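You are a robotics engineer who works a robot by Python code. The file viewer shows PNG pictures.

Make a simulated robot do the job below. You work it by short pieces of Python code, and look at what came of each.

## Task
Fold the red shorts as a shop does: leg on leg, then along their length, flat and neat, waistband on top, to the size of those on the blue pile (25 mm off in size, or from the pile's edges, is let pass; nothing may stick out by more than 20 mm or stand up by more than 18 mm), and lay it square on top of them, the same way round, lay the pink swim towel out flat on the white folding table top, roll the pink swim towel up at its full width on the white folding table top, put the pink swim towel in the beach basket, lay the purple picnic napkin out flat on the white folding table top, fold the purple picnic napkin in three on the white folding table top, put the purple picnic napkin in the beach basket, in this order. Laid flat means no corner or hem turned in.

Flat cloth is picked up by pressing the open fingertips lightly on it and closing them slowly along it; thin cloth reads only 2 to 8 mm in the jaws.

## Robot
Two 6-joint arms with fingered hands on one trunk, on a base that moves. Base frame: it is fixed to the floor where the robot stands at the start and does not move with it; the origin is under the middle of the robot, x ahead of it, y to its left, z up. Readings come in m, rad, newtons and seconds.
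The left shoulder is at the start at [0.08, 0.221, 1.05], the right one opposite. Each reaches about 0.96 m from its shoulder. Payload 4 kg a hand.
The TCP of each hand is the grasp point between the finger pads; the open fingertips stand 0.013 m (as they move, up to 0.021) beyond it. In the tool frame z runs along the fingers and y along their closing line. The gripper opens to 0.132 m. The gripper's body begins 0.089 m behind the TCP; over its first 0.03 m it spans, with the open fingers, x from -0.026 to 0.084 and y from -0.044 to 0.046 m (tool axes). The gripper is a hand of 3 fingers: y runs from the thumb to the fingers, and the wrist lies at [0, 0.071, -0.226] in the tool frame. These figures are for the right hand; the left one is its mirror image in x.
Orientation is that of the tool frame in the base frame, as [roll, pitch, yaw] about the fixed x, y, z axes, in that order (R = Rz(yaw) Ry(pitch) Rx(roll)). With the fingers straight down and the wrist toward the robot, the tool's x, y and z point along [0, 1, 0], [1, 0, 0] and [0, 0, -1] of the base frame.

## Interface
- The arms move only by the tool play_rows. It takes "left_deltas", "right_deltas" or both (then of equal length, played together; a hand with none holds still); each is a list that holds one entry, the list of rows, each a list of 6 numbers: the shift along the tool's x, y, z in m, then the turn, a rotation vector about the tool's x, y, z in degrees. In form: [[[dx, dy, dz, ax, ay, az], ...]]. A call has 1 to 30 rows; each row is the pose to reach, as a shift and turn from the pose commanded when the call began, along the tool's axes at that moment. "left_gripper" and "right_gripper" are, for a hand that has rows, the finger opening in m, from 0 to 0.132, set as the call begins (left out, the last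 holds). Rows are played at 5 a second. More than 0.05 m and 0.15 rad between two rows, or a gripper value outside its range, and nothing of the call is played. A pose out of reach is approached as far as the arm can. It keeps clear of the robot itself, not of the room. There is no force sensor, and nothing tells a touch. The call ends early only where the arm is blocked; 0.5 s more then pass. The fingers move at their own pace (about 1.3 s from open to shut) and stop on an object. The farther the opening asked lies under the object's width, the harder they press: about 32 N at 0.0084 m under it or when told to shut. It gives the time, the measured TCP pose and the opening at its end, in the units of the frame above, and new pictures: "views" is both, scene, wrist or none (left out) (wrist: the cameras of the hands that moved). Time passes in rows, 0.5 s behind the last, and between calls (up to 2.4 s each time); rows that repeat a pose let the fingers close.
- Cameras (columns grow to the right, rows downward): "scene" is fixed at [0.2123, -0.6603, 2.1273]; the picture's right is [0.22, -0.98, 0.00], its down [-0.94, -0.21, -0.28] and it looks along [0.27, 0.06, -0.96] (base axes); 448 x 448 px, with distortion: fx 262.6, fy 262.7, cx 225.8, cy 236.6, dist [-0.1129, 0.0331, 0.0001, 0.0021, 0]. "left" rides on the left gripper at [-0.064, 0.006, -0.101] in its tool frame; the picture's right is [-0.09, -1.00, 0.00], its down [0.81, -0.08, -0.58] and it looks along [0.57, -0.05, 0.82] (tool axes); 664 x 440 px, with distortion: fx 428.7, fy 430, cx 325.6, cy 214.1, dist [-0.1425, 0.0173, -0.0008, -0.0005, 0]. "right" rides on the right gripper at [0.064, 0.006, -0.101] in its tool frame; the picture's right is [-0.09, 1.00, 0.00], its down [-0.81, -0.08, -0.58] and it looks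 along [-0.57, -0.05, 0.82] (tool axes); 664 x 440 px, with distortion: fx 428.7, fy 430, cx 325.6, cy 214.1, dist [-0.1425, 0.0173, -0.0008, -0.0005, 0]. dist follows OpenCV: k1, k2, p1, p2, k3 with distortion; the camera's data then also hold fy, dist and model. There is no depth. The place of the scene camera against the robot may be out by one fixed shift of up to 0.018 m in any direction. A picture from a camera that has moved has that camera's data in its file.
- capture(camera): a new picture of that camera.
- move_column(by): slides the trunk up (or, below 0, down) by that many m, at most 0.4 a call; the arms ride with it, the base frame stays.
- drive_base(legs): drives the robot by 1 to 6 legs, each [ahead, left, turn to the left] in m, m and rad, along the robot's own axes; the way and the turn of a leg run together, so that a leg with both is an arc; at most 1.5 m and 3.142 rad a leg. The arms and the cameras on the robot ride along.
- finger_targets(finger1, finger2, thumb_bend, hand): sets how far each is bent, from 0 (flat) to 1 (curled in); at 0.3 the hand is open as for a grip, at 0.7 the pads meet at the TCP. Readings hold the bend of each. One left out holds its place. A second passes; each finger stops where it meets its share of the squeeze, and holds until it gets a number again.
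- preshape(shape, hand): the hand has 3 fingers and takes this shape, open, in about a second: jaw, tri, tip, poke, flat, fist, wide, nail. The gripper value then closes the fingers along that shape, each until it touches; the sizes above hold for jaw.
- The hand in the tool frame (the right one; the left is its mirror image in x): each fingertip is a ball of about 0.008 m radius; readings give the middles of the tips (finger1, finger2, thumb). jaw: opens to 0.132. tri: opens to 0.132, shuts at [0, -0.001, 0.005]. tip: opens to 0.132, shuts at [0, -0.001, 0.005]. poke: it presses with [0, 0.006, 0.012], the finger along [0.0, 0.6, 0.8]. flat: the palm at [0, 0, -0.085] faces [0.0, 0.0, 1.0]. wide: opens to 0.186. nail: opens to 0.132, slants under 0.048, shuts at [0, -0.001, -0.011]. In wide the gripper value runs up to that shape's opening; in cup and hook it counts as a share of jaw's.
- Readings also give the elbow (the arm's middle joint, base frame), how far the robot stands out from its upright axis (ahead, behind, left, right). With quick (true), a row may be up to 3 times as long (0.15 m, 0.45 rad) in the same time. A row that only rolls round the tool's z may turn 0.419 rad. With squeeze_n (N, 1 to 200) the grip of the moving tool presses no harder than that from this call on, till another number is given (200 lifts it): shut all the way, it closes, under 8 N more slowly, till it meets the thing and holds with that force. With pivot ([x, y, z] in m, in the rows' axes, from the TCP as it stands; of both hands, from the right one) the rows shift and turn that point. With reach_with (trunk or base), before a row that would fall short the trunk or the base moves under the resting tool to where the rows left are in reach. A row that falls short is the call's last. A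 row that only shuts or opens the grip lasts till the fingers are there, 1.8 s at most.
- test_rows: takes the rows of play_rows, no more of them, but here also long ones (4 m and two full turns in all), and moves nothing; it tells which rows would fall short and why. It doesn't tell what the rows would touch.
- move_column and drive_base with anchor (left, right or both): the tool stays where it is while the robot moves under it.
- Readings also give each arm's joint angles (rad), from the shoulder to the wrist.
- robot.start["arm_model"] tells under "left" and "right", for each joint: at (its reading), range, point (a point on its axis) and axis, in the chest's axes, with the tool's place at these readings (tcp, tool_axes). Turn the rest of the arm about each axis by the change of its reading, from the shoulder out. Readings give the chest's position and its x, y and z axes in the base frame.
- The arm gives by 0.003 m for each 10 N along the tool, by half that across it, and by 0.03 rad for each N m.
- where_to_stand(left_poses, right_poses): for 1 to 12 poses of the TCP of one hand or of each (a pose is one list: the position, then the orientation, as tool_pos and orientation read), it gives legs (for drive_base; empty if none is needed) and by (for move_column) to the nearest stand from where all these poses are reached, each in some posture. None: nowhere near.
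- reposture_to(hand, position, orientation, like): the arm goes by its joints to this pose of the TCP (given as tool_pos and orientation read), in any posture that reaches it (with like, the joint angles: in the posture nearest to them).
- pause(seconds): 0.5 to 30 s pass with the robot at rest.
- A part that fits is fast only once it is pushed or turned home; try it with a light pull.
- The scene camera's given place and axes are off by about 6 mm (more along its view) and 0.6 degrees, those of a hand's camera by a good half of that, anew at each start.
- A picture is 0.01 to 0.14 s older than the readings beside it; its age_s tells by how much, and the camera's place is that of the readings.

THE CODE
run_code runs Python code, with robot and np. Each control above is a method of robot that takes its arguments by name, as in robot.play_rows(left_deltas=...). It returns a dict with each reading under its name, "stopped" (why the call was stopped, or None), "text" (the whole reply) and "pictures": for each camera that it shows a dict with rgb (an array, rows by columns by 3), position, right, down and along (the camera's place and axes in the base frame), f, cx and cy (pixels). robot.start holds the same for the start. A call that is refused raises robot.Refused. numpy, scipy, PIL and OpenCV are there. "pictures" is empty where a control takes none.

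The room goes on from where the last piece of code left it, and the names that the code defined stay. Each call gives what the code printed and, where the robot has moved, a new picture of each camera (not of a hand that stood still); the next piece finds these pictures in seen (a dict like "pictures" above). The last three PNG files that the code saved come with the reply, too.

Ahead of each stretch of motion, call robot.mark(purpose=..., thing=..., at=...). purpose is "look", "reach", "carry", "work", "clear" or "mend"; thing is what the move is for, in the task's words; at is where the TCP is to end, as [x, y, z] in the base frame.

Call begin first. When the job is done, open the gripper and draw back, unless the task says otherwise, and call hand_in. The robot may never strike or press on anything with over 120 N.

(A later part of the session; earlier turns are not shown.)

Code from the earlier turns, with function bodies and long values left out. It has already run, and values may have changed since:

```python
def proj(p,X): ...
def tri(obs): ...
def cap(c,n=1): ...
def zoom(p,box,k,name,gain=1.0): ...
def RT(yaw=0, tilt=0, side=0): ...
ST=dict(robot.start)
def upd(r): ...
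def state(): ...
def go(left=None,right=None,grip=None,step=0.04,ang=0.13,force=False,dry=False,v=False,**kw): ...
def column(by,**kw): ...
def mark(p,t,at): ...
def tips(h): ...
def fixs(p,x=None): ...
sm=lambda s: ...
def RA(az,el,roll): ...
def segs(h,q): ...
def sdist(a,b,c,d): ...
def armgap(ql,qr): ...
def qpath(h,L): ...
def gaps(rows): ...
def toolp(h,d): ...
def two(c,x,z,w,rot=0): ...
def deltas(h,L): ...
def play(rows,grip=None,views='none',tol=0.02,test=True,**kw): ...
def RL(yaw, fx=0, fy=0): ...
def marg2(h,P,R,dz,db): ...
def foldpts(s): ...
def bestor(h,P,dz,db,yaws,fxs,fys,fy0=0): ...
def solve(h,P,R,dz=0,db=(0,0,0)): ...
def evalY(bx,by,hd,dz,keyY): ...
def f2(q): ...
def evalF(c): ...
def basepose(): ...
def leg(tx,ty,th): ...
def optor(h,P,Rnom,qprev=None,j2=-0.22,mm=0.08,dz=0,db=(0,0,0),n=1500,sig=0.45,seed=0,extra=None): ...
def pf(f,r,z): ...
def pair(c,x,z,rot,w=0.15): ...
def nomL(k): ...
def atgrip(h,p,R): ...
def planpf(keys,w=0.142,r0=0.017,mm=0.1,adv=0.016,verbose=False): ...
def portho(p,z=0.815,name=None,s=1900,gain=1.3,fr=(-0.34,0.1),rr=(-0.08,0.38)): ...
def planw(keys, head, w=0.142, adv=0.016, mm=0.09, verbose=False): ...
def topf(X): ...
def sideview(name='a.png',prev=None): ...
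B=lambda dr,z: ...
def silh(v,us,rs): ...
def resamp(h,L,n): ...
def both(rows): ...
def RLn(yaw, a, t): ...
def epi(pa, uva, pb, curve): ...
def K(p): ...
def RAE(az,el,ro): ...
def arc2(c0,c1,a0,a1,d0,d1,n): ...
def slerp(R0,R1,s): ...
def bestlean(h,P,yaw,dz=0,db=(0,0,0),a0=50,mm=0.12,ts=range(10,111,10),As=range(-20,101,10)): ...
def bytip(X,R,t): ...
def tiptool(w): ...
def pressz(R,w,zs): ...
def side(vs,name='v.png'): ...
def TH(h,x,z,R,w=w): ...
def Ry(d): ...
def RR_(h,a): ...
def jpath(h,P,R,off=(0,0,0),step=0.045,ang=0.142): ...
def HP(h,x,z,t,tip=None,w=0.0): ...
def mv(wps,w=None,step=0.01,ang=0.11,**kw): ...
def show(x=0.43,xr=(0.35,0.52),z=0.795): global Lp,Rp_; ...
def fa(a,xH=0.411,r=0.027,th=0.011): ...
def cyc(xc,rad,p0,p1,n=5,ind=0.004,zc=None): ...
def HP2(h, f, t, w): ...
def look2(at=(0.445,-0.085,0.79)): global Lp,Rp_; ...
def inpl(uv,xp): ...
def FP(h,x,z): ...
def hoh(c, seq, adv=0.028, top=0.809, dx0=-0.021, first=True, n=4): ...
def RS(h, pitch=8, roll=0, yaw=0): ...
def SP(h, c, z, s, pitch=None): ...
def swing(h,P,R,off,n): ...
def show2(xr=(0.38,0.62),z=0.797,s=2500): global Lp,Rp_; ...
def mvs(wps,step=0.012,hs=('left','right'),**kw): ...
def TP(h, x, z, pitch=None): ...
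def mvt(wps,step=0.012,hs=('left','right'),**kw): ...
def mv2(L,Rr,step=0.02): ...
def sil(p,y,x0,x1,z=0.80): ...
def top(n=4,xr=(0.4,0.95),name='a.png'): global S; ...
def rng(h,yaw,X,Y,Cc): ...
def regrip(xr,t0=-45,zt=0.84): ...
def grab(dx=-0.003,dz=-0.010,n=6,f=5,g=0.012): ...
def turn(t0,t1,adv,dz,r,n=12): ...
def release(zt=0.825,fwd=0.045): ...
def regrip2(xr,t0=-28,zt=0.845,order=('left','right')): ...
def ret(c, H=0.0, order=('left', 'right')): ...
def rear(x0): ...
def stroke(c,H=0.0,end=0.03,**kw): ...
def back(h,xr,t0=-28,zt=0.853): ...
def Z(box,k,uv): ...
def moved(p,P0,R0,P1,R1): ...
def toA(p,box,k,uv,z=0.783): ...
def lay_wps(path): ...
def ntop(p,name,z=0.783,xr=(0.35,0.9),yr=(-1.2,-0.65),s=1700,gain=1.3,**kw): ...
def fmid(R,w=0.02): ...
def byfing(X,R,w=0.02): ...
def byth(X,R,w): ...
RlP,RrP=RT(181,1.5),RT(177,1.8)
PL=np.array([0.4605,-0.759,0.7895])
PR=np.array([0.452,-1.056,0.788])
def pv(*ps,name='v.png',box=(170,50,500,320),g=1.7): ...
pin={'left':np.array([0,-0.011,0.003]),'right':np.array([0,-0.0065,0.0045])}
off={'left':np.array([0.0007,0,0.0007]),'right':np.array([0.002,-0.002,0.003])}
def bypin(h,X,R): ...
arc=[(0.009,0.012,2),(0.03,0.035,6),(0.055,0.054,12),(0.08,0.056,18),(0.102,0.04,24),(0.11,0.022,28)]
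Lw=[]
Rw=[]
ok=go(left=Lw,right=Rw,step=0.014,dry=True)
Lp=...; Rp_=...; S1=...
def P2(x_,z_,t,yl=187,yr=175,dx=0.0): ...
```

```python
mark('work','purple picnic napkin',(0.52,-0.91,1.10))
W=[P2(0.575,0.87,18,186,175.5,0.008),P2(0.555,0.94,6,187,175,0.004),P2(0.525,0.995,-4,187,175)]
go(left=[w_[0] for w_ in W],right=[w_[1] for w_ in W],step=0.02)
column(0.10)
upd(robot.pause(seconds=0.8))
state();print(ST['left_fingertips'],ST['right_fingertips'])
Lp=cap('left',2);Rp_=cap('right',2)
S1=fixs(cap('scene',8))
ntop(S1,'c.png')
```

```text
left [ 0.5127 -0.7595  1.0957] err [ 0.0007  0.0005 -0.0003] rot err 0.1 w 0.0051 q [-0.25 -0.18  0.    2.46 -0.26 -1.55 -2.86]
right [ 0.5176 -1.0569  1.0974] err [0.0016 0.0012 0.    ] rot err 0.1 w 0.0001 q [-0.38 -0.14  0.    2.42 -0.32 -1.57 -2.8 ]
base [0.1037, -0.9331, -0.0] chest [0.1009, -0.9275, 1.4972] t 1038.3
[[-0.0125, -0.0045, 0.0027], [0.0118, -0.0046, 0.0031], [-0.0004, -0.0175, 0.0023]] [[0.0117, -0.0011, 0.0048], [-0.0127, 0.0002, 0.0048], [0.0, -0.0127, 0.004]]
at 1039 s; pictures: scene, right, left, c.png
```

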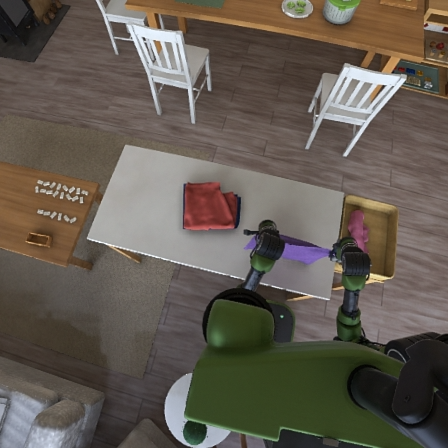

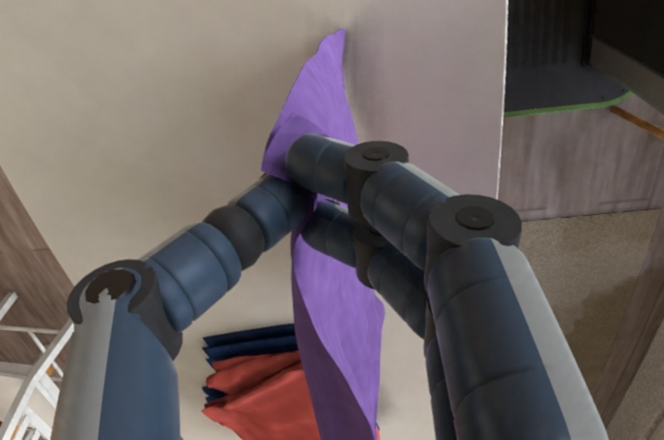

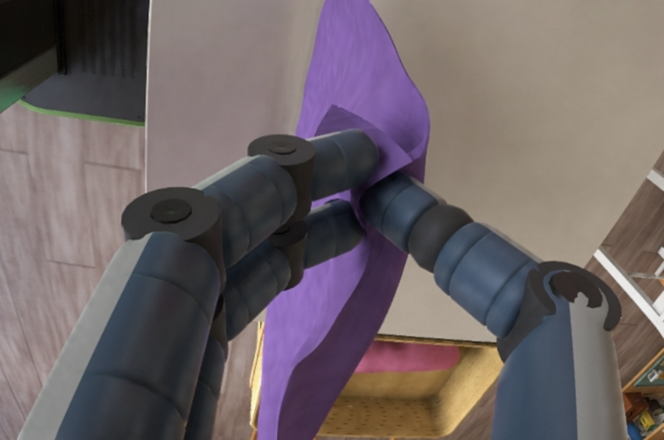

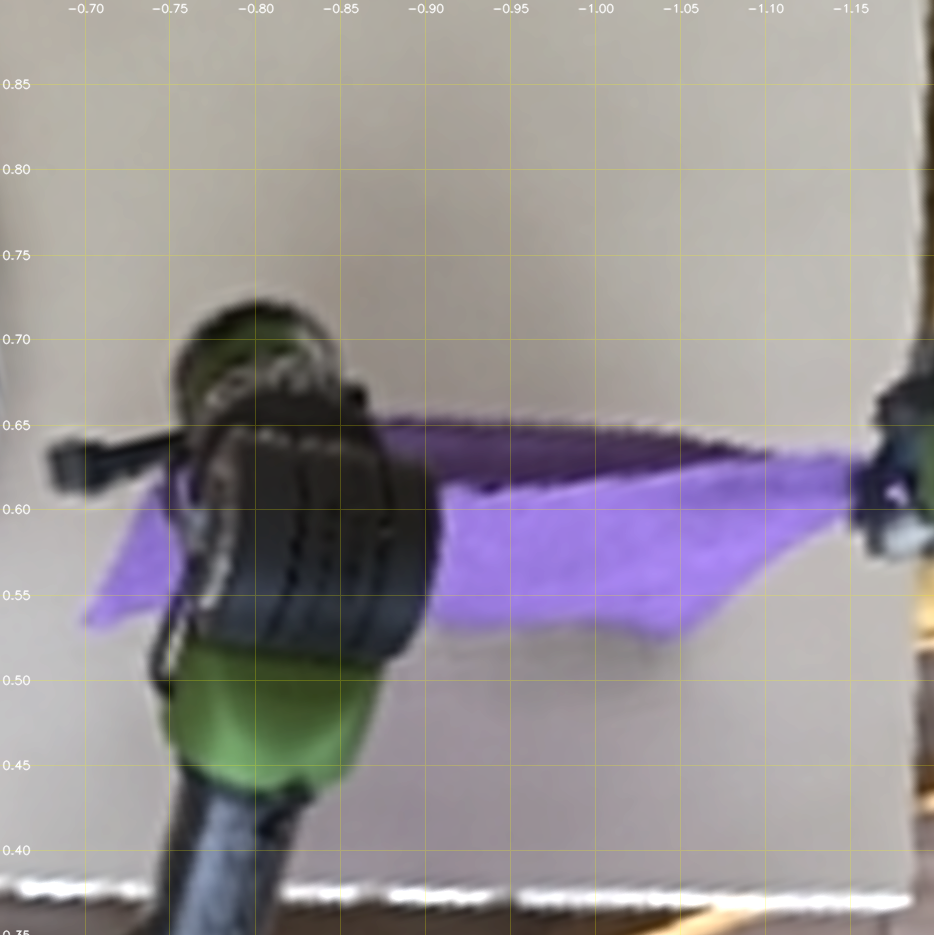

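```python
upd(robot.pause(seconds=1.0))
Lp=cap('left',2);Rp_=cap('right',2)
S1=fixs(cap('scene',8))
ntop(S1,'c.png',z=0.80)
zoom(Rp_,(230,0,430,440),2.2,'a.png',1.5)
```

```text
at 1040 s; pictures: scene, c.png, a.png
```

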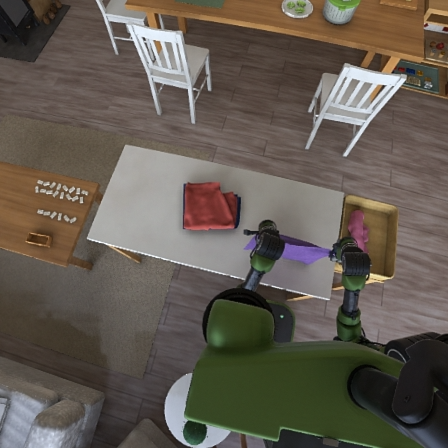

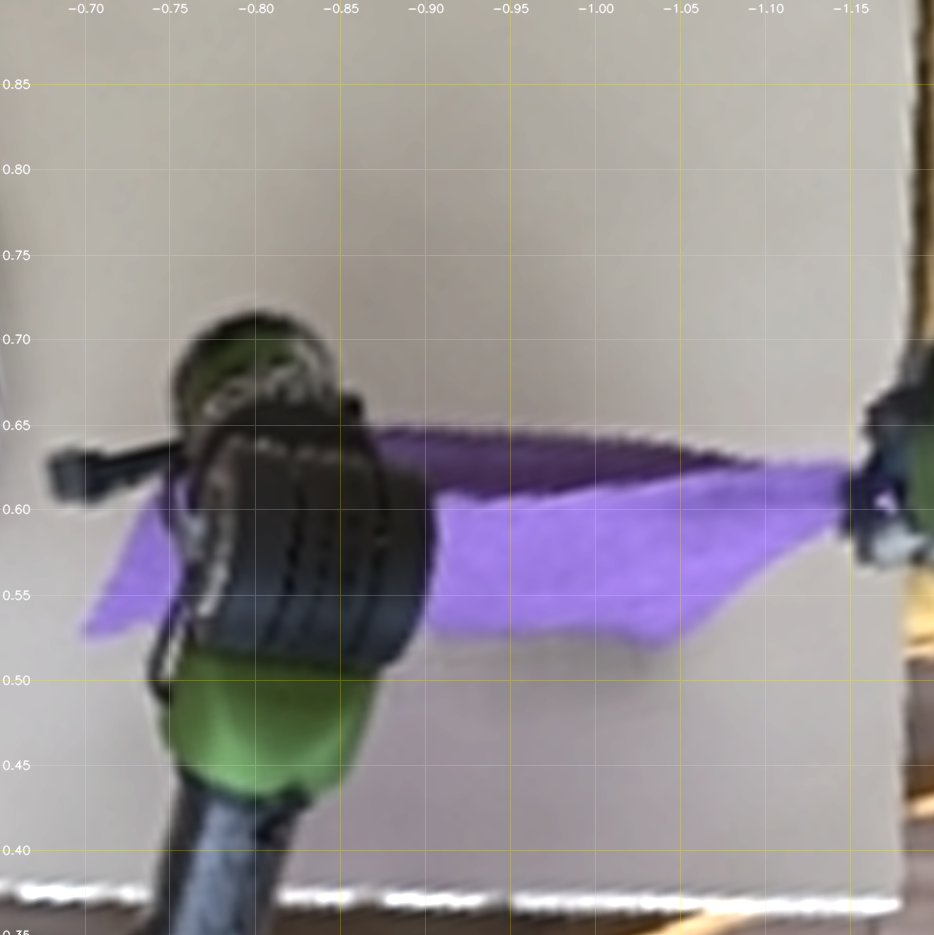

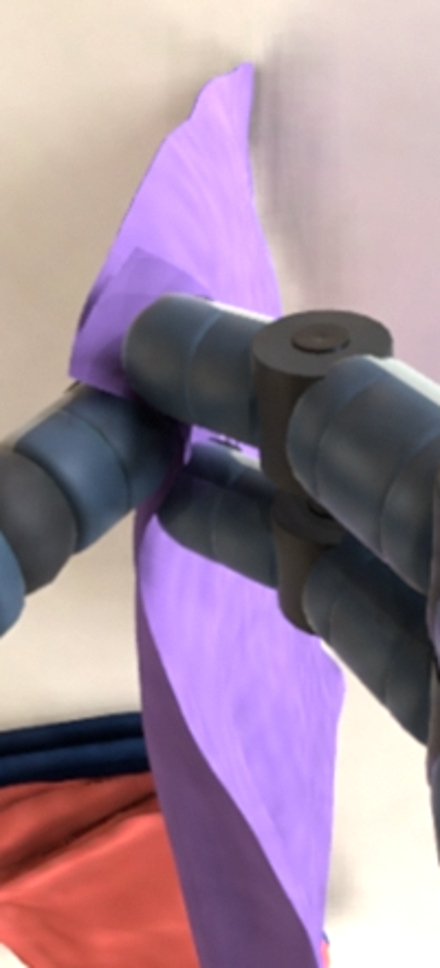

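```python
uvR=proj(S1,np.array([0.522,-1.043,0.80]));uvL=proj(S1,np.array([0.526,-0.697,0.80]))
print('R',tri([(S1,uvR),(Rp_,(343.5,29))]))
print('L',tri([(S1,uvL),(Rp_,(385,308))]))
zoom(Rp_,(330,250,430,440),5,'a.png',1.5)
zoom(Lp,(220,0,460,440),2.2,'b.png',1.5)
print(proj(Lp,np.array([0.52,-0.70,0.82])),proj(Lp,np.array([0.52,-1.045,0.79])))
```

```text
R (array([ 0.5233, -1.0426,  0.7997]), [array([-0.1, -0.3]), array([ 1.2, -0.7])])
L (array([ 0.5225, -0.6967,  0.8123]), [array([-0. ,  0.1]), array([-0.3,  0.1])])
[323.1978 -60.2245] [262.7194 251.8204]
at 1040 s; pictures: a.png, b.png
```

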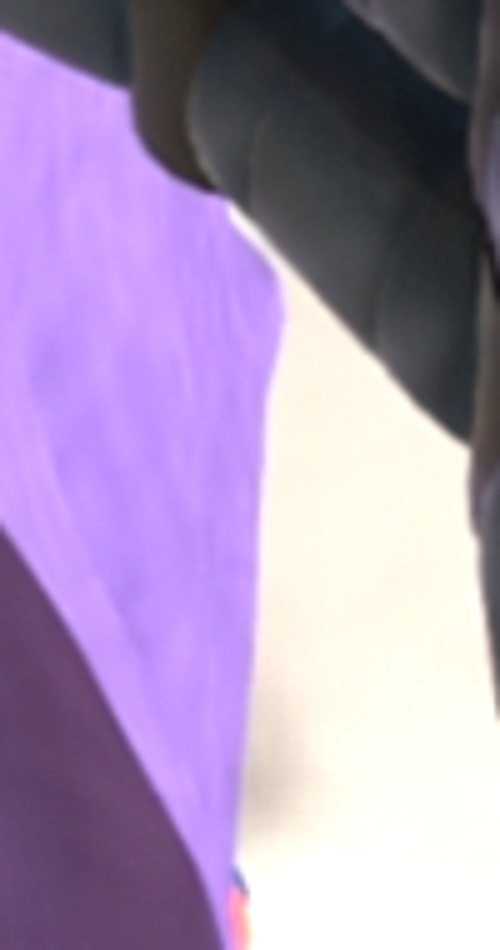

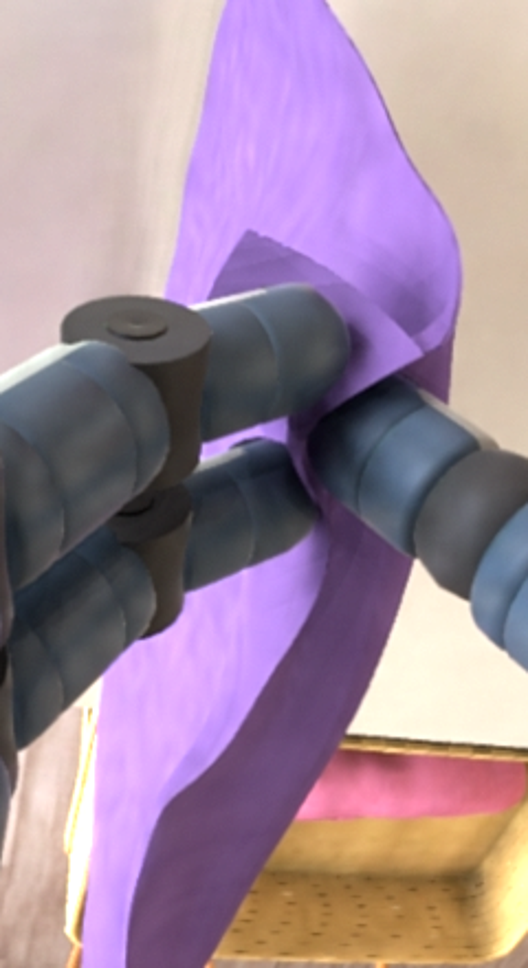

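```python
def P3(x_,z_,t,ds=0.028,yl=187,yr=175,dx=0.0,dy=0.0):
    RL_,RR_=RT(yl,t),RT(yr,t)
    return (bypin('left',(x_+dx,-0.7585+dy,z_-ds/2),RL_),RL_),(bypin('right',(x_-dx,-1.0585+dy,z_+ds/2),RR_),RR_)
def go2(W,**kw): return go(left=[w_[0] for w_ in W],right=[w_[1] for w_ in W],**kw)
go2([P3(0.52,1.093,-4)],step=0.006)
upd(robot.pause(seconds=0.6))
state()
Lp=cap('left',2);Rp_=cap('right',2)
S1=fixs(cap('scene',8))
ntop(S1,'c.png',z=0.80)
```

```text
left [ 0.51   -0.76    1.0815] err [ 0.0018 -0.0001  0.001 ] rot err 0.4 w 0.0051 q [-0.26 -0.22  0.    2.44 -0.27 -1.5  -2.84]
right [ 0.513  -1.0558  1.1083] err [0.0018 0.0001 0.0003] rot err 0.2 w 0.0001 q [-0.39 -0.13  0.    2.45 -0.32 -1.61 -2.8 ]
base [0.1037, -0.9331, -0.0] chest [0.1009, -0.9275, 1.4972] t 1041.6
at 1042 s; pictures: scene, right, left, c.png
```

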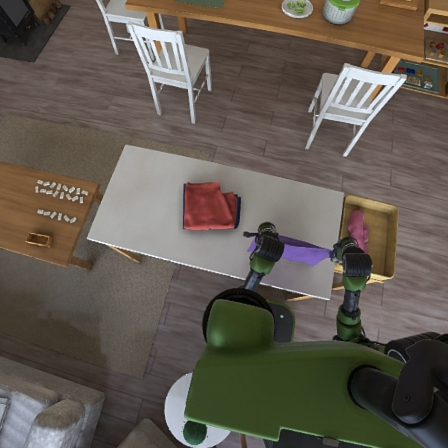

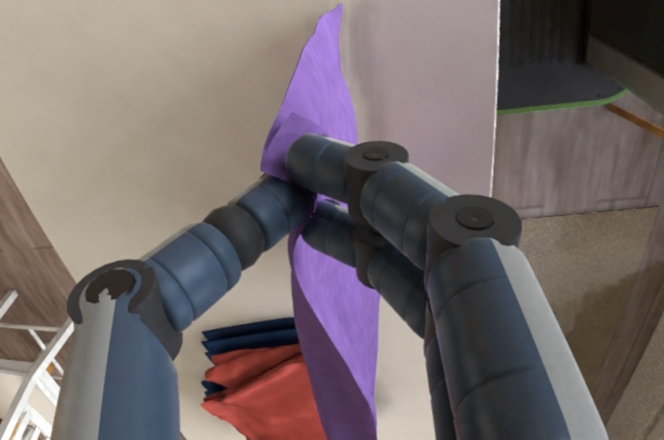

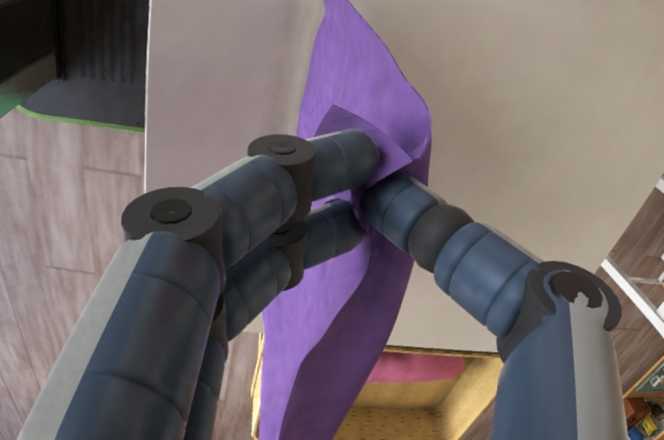

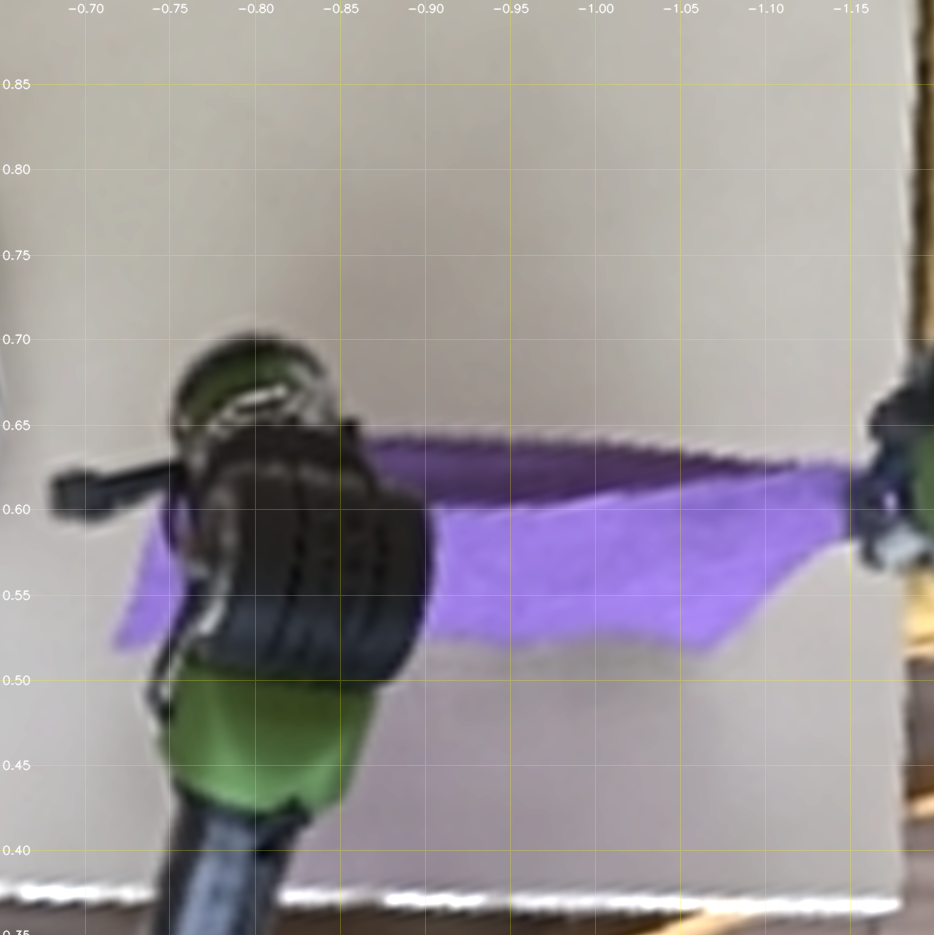

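```python
mark('work','purple picnic napkin',(0.665,-0.91,0.97))
go2([P3(0.53,1.075,-4,0.024),P3(0.58,1.052,-4,0.02),P3(0.63,1.01,-4,0.02),P3(0.668,0.972,-4,0.02)],step=0.014)
state()
Lp=cap('left',4);Rp_=cap('right',4)
S1=fixs(cap('scene',8))
ntop(S1,'c.png')
ntop(Lp,'a.png',xr=(0.48,0.75),yr=(-1.0,-0.68),s=3000,gain=1.5,grid=0.02)
ntop(Rp_,'b.png',xr=(0.48,0.75),yr=(-1.13,-0.81),s=3000,gain=1.5,grid=0.02)
```

```text
left [ 0.6582 -0.7588  0.9659] err [0.002  0.0011 0.0024] rot err 0.4 w 0.0051 q [-0.16  0.05  0.    1.8  -0.23 -1.12 -2.84]
right [ 0.6601 -1.0562  0.9829] err [ 0.0009 -0.0003 -0.0001] rot err 0.2 w 0.0001 q [-0.25  0.09  0.    1.81 -0.25 -1.17 -2.8 ]
base [0.1037, -0.9331, -0.0] chest [0.1012, -0.926, 1.4992] t 1045.9
at 1046 s; pictures: scene, right, left, c.png, a.png, b.png
```

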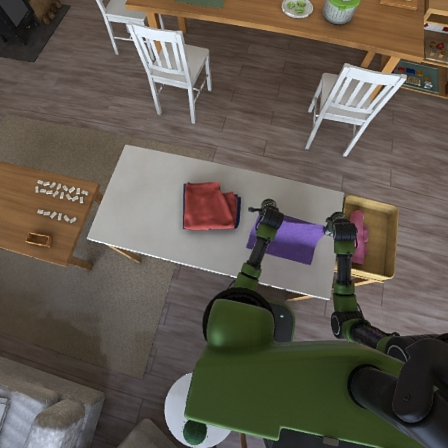

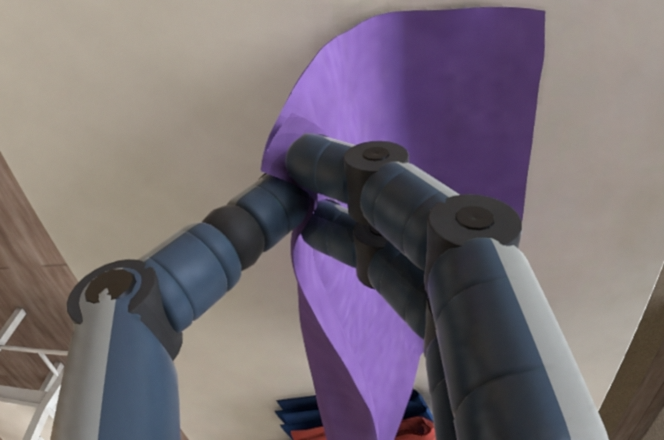

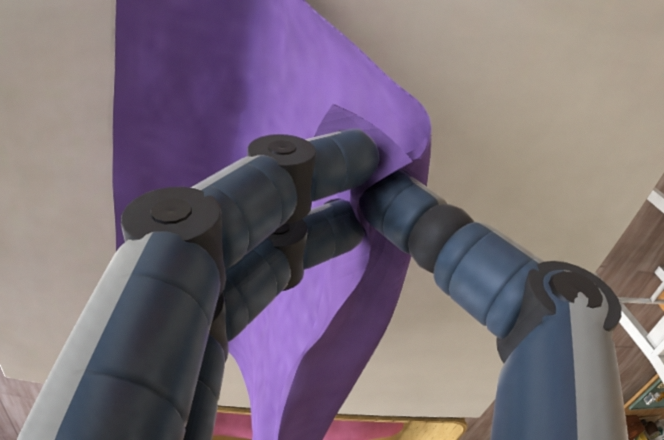

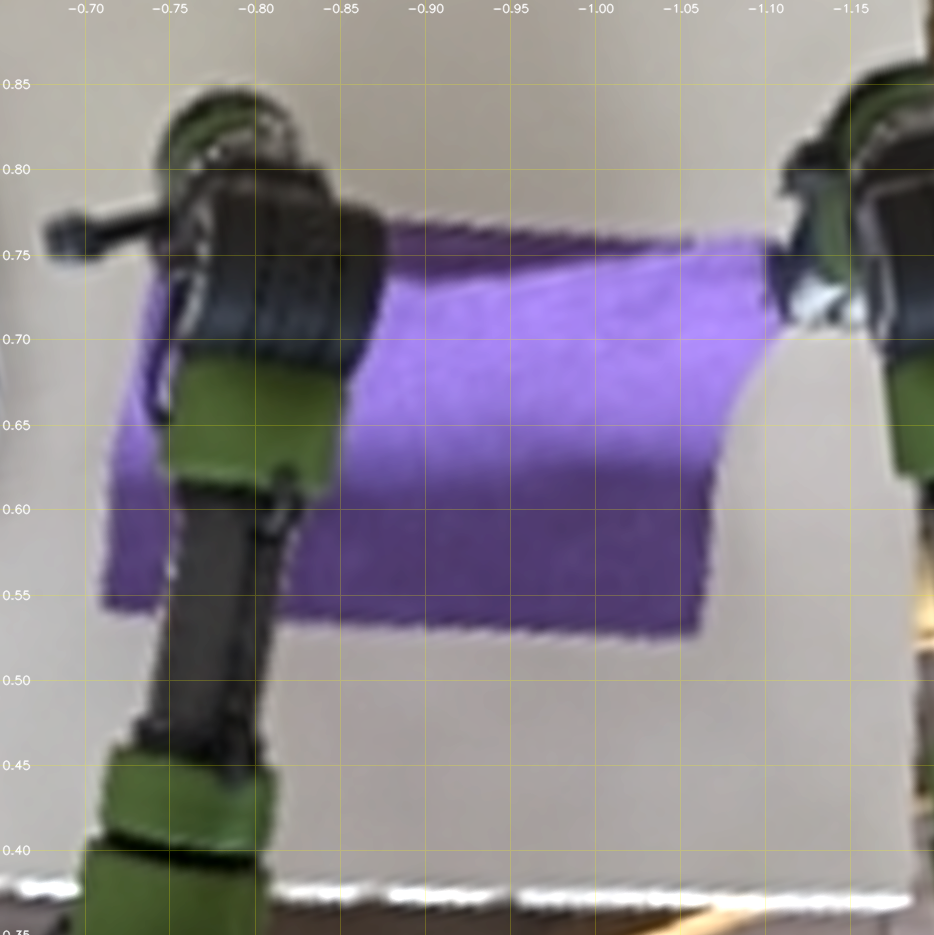

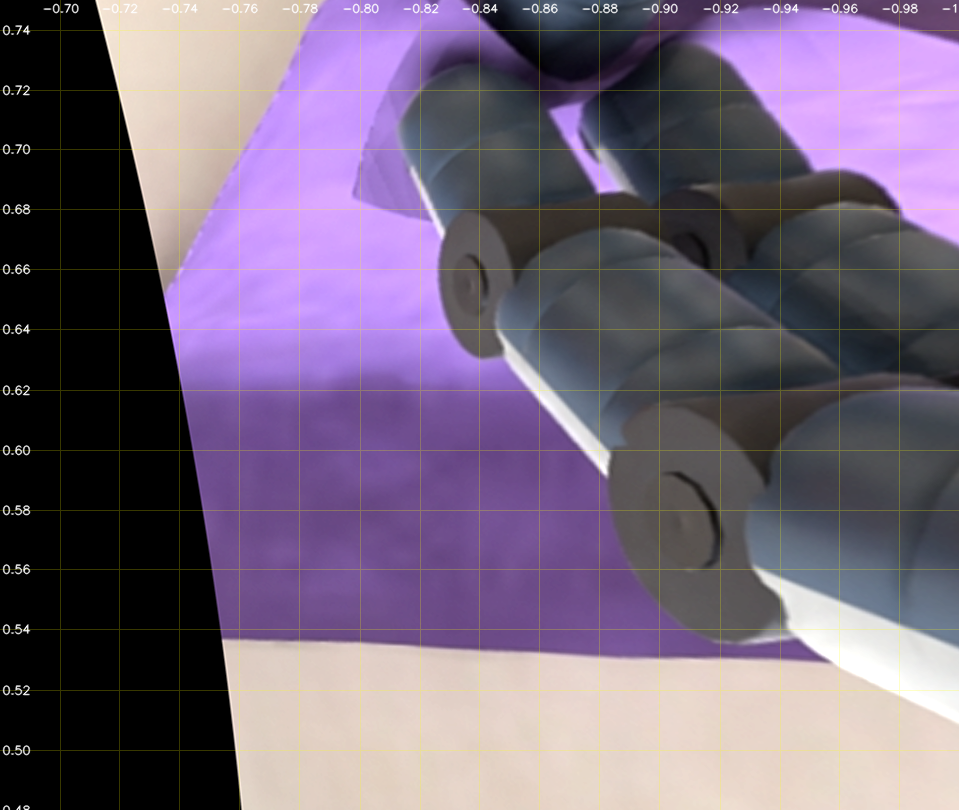

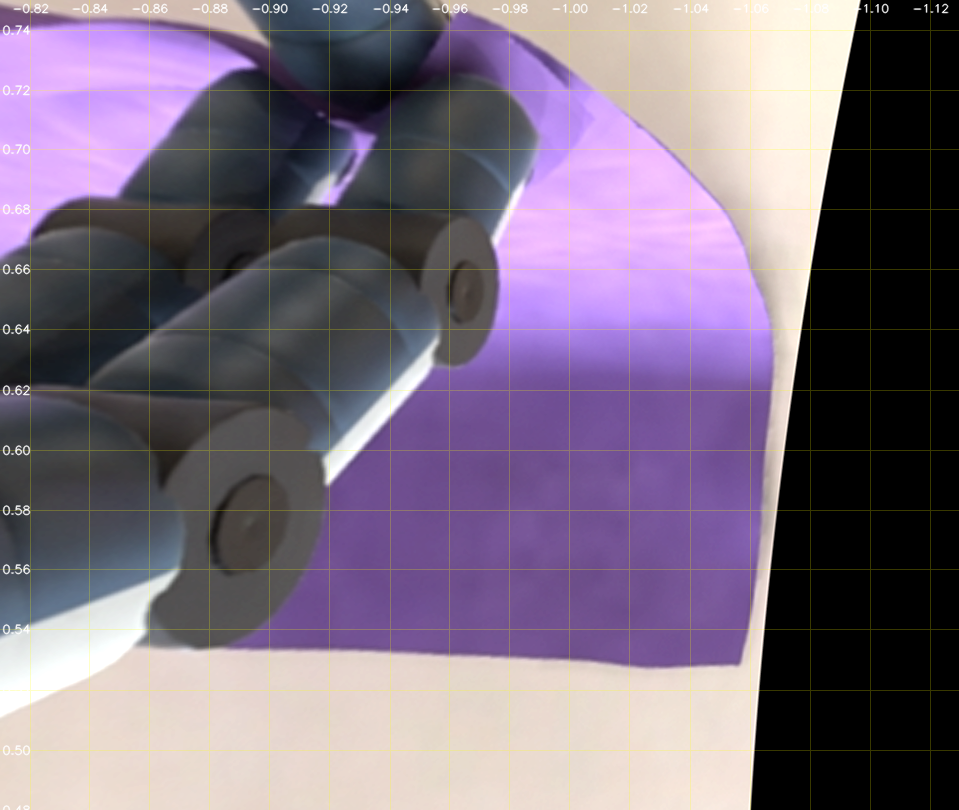

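```python
def P4(xl,zl,xr,zr,t,yl=186,yr=175.5):
    RL_,RR_=RT(yl,t),RT(yr,t)
    return (bypin('left',(xl,-0.742+(0.66-xl)*0.052,zl),RL_),RL_),(bypin('right',(xr,-1.0395+(0.66-xr)*0.052,zr),RR_),RR_)
mark('work','purple picnic napkin',(0.46,-0.88,0.80))
go2([P4(0.640,0.959,0.626,0.985,-4),P4(0.605,0.932,0.585,0.952,-4),P4(0.57,0.892,0.545,0.908,-4)],step=0.012)
state()
Lp=cap('left',4);Rp_=cap('right',4)
S1=fixs(cap('scene',8))
ntop(S1,'c.png')
ntop(Lp,'a.png',xr=(0.48,0.75),yr=(-1.0,-0.68),s=3000,gain=1.5,grid=0.02)
ntop(Rp_,'b.png',xr=(0.48,0.75),yr=(-1.13,-0.81),s=3000,gain=1.5,grid=0.02)
```

```text
left [ 0.5593 -0.7386  0.8954] err [ 0.0011 -0.0001  0.0019] rot err 0.2 w 0.0051 q [-0.14 -0.23  0.    1.89 -0.22 -0.91 -2.83]
right [ 0.5372 -1.0308  0.9095] err [0.001  0.0002 0.0005] rot err 0.3 w 0.0001 q [-0.43 -0.23  0.    1.92 -0.4  -1.03 -2.54]
base [0.1037, -0.9331, -0.0] chest [0.1004, -0.9266, 1.4979] t 1049.6
at 1050 s; pictures: scene, right, left, c.png, a.png, b.png
```

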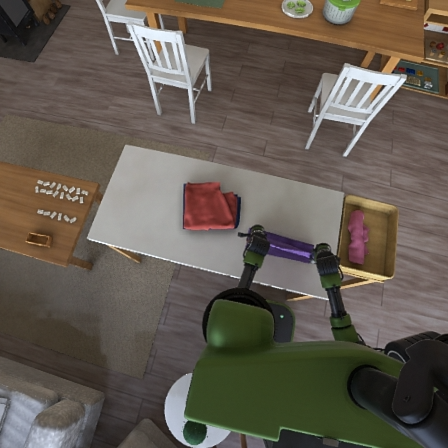

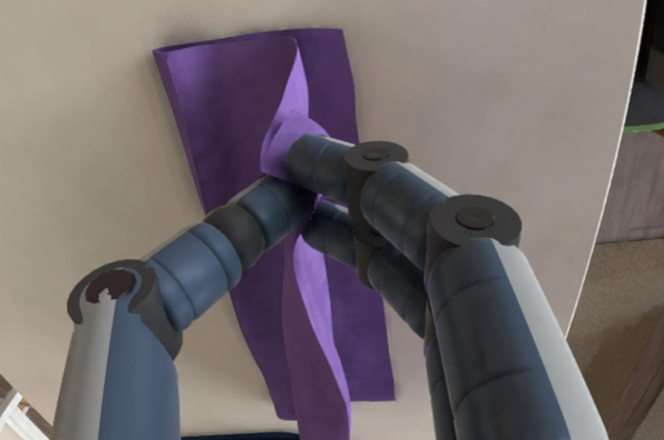

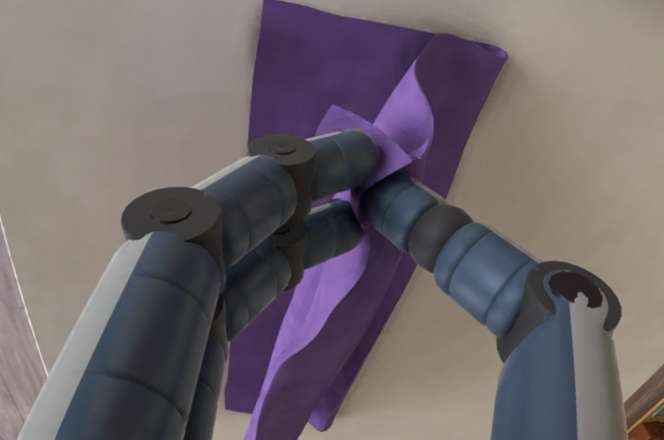

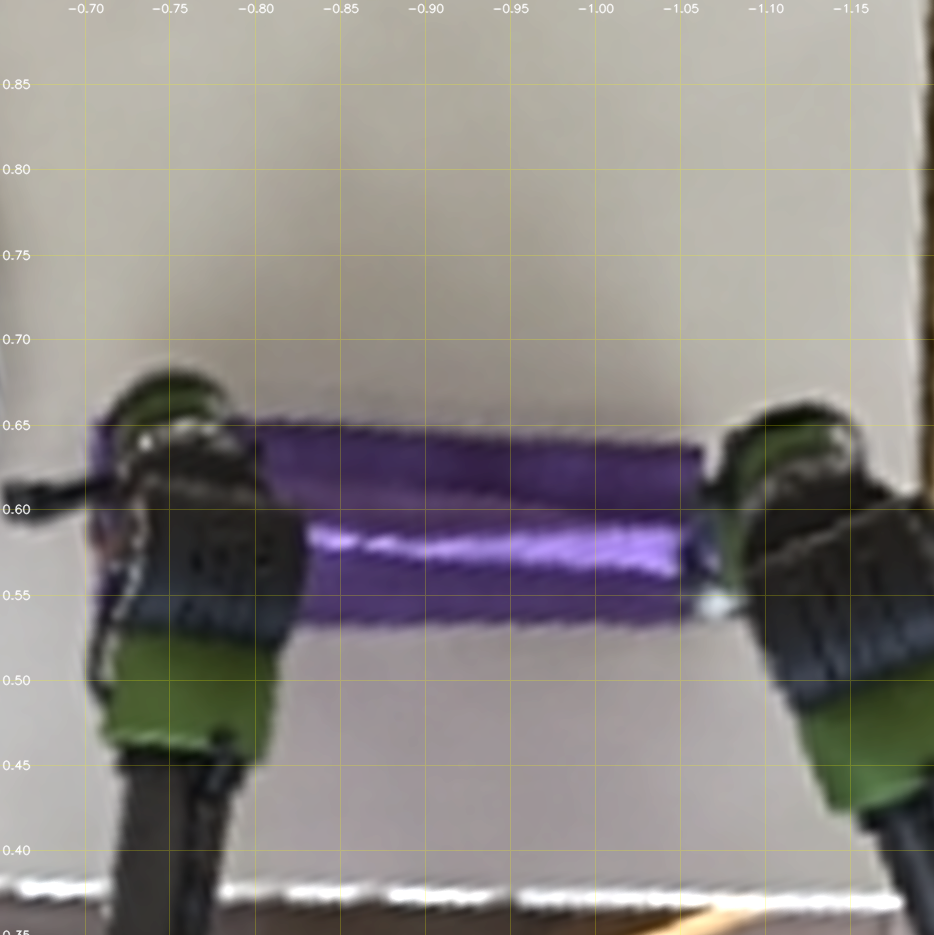

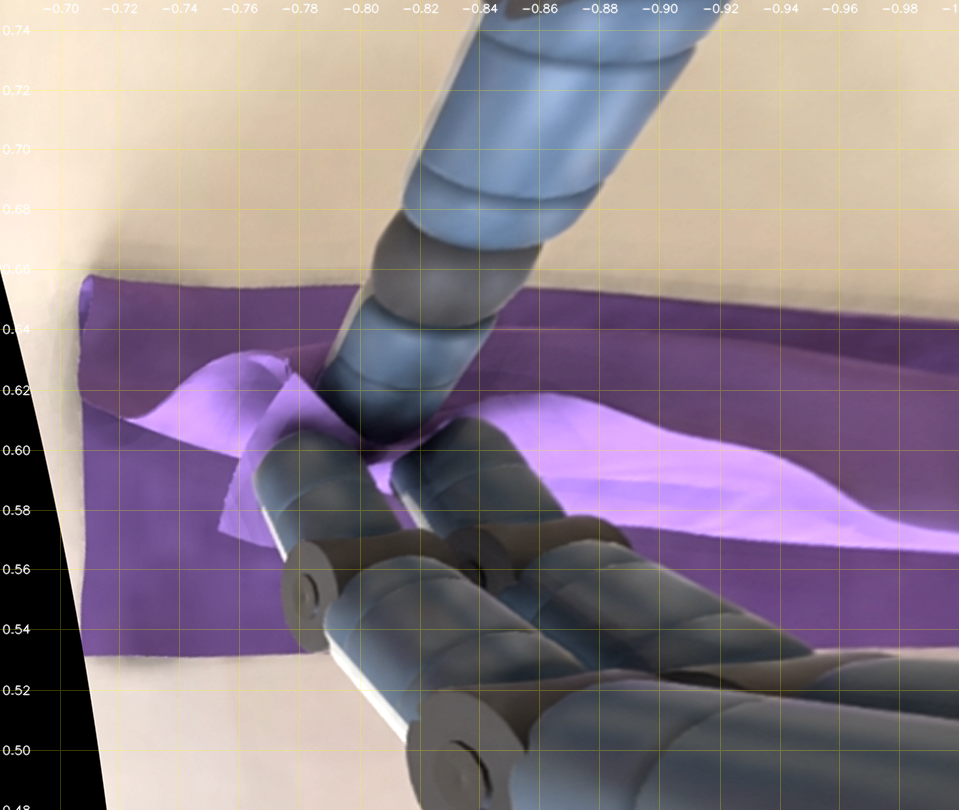

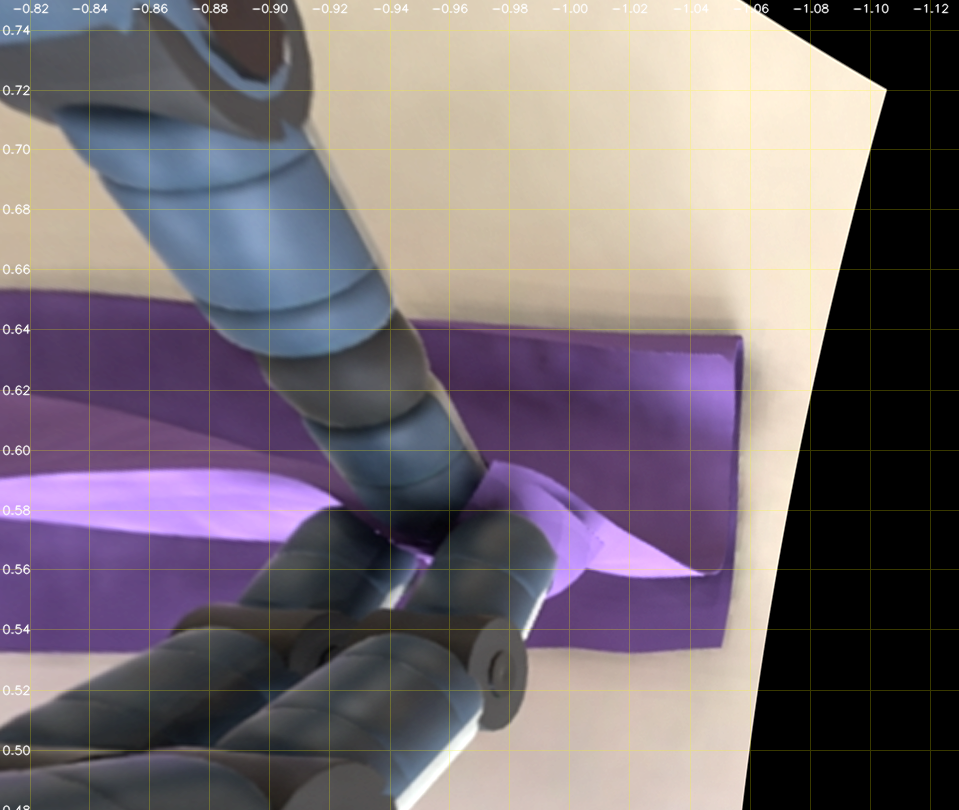

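```python
def P5(xl,zl,xr,zr,t,yl=186,yr=175.5,y0=-0.735,y1=-1.034):
    RL_,RR_=RT(yl,t),RT(yr,t)
    return (bypin('left',(xl,y0,zl),RL_),RL_),(bypin('right',(xr,y1,zr),RR_),RR_)
mark('mend','purple picnic napkin',(0.57,-0.885,0.90))
go2([P5(0.615,0.945,0.60,0.96,-4),P5(0.645,0.972,0.64,0.978,-4),P5(0.66,0.97,0.668,0.97,-4),P5(0.632,0.971,0.637,0.976,-4),P5(0.60,0.943,0.603,0.948,-4),P5(0.56,0.898,0.562,0.905,-4)],step=0.013)
state()
Lp=cap('left',4);Rp_=cap('right',4)
S1=fixs(cap('scene',8))
ntop(S1,'c.png')
ntop(Lp,'a.png',xr=(0.48,0.75),yr=(-1.0,-0.68),s=3000,gain=1.5,grid=0.02)
ntop(Rp_,'b.png',xr=(0.48,0.75),yr=(-1.13,-0.81),s=3000,gain=1.5,grid=0.02)
```

```text
left [ 0.5485 -0.7345  0.9015] err [0.0003 0.0017 0.002 ] rot err 0.3 w 0.0051 q [-0.13 -0.26  0.    1.93 -0.22 -0.92 -2.84]
right [ 0.5533 -1.0312  0.9069] err [0.0001 0.0003 0.0009] rot err 0.3 w 0.0001 q [-0.41 -0.19  0.    1.87 -0.39 -1.02 -2.57]
base [0.1037, -0.9331, -0.0] chest [0.1003, -0.9266, 1.4979] t 1055.3
at 1055 s; pictures: scene, right, left, c.png, a.png, b.png
```

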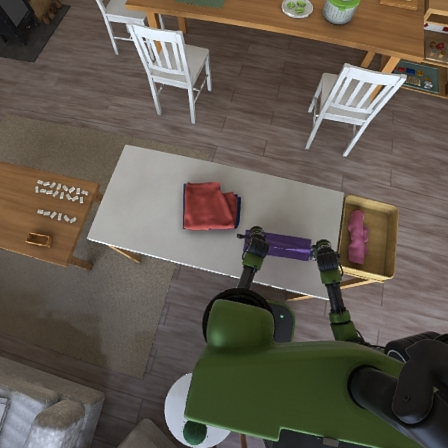

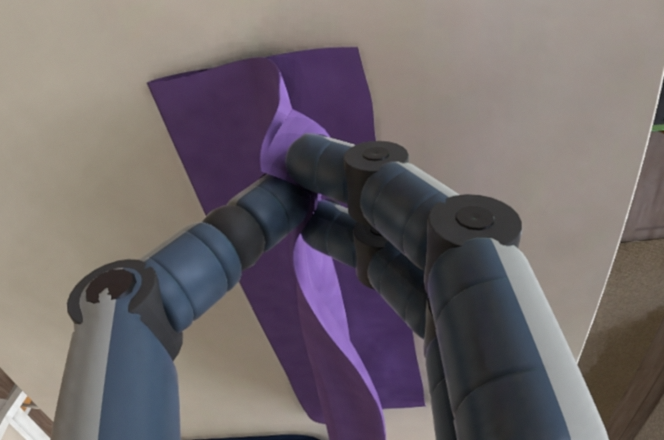

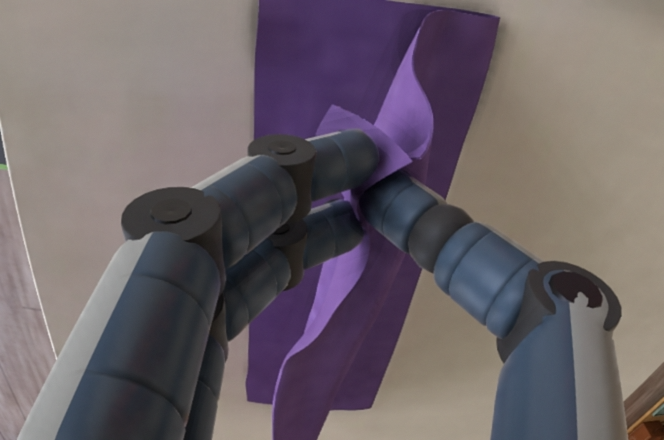

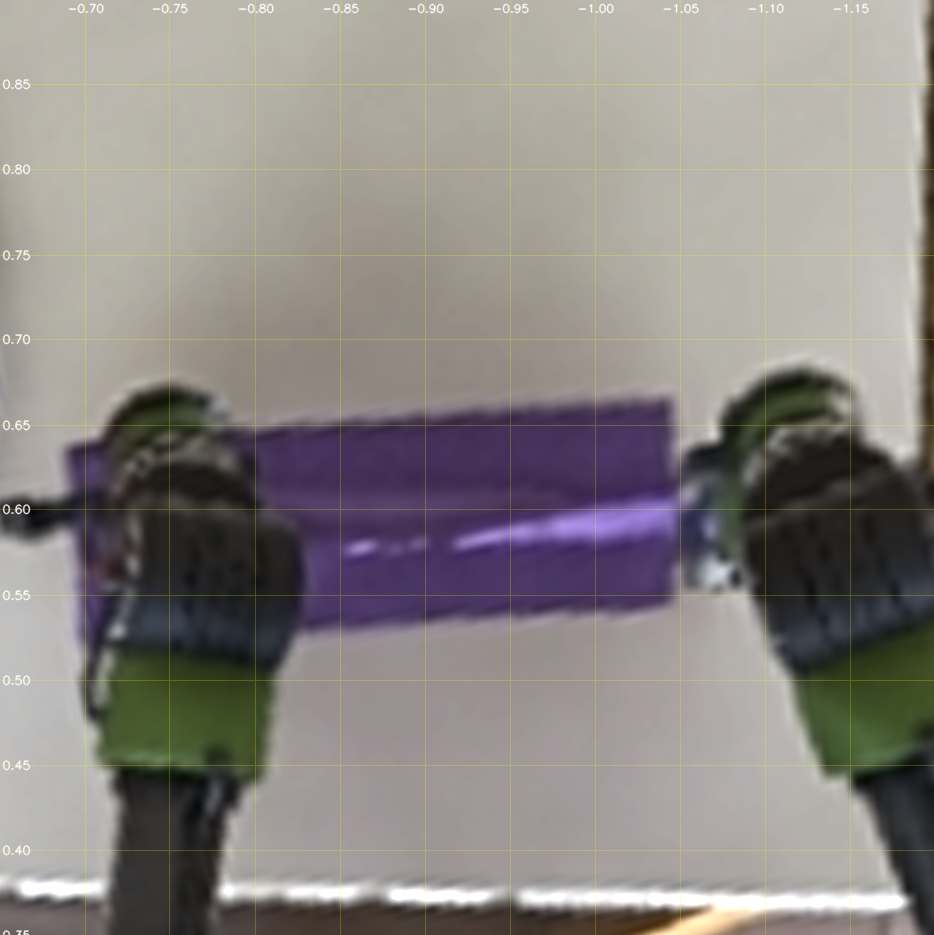

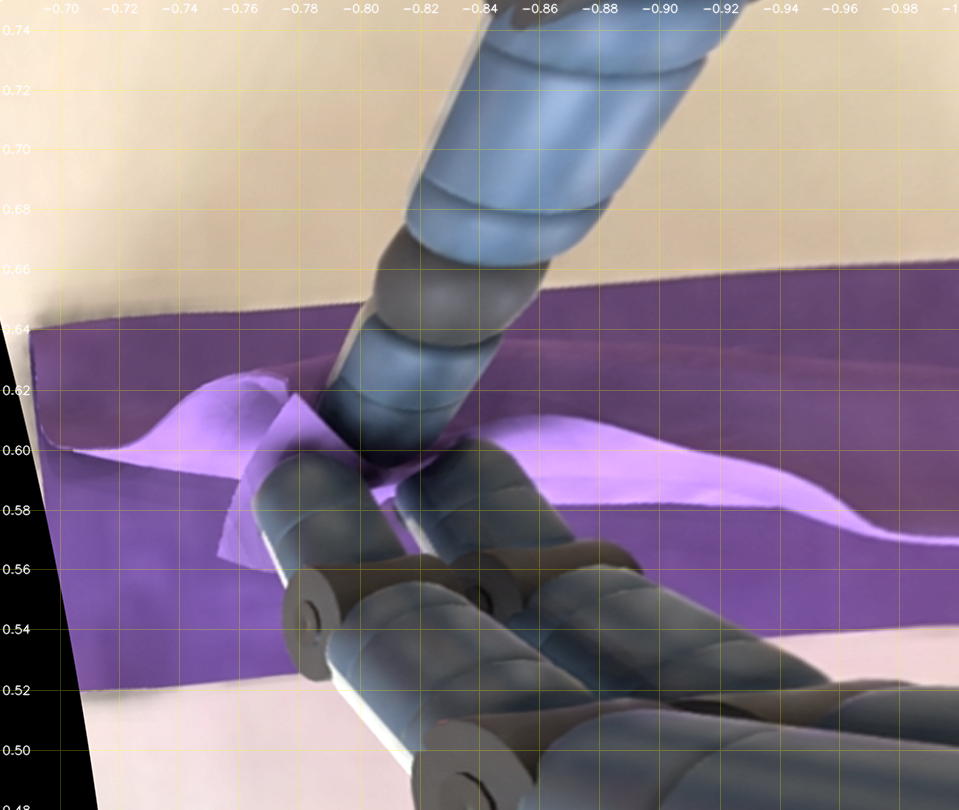

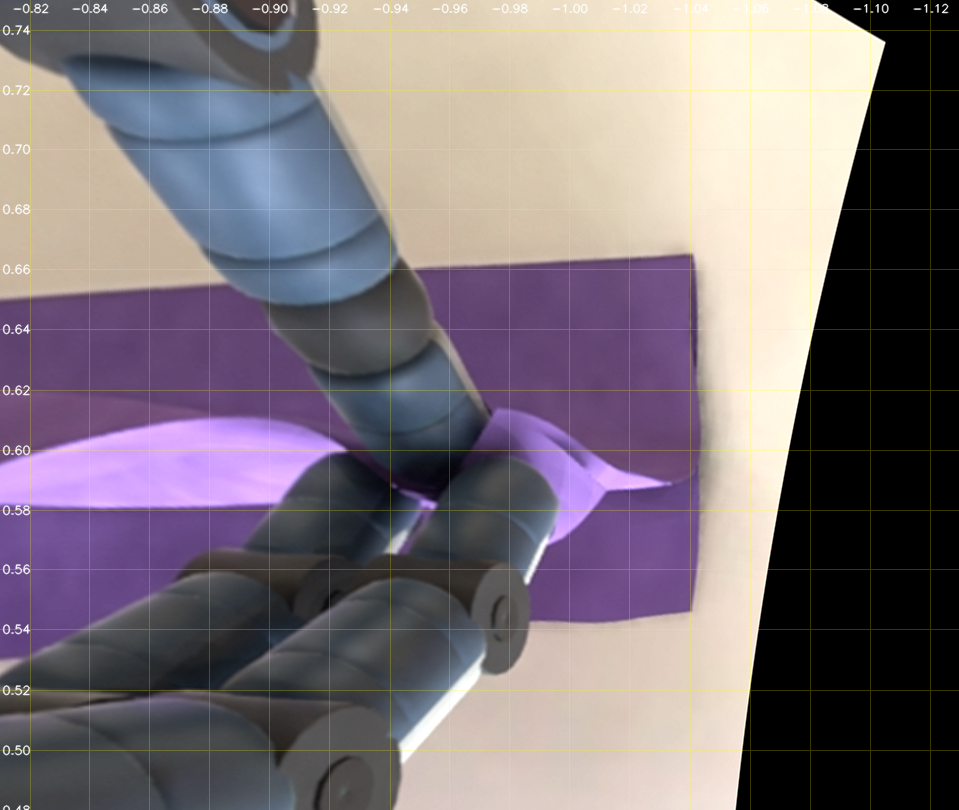

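```python
mark('work','purple picnic napkin',(0.465,-0.89,0.797))
go2([P5(0.515,0.85,0.515,0.853,-3,y0=-0.738,y1=-1.037),P5(0.482,0.812,0.475,0.813,-1,185,176,y0=-0.741,y1=-1.040),P5(0.468,0.797,0.458,0.797,1,184,177,y0=-0.743,y1=-1.042)],step=0.012)
state();print(tips('left'),tips('right'),ST['left_bend'],ST['right_bend'])
Lp=cap('left',4);Rp_=cap('right',4)
S1=fixs(cap('scene',8))
ntop(S1,'c.png')
pv(Lp,Rp_,box=(140,20,530,440))
```

```text
left [ 0.4574 -0.7423  0.801 ] err [0.001  0.0015 0.0015] rot err 0.4 w 0.0052 q [-0.19 -0.4   0.    1.76 -0.26 -0.7  -2.74]
right [ 0.4498 -1.0385  0.7999] err [0.0002 0.0012 0.0013] rot err 0.2 w 0.0001 q [-0.51 -0.35  0.    1.72 -0.47 -0.82 -2.35]
base [0.1037, -0.9331, -0.0] chest [0.0999, -0.9267, 1.4979] t 1058.9
[[ 0.4608 -0.7293  0.7983]
 [ 0.4629 -0.7537  0.7987]
 [ 0.4748 -0.7407  0.7984]] [[ 0.4502 -1.0502  0.7951]
 [ 0.4502 -1.0258  0.7951]
 [ 0.4624 -1.0392  0.7957]] [0.75, 0.75, 0.63] [0.73, 0.73, 0.67]
at 1059 s; pictures: scene, right, left, c.png, v.png
```

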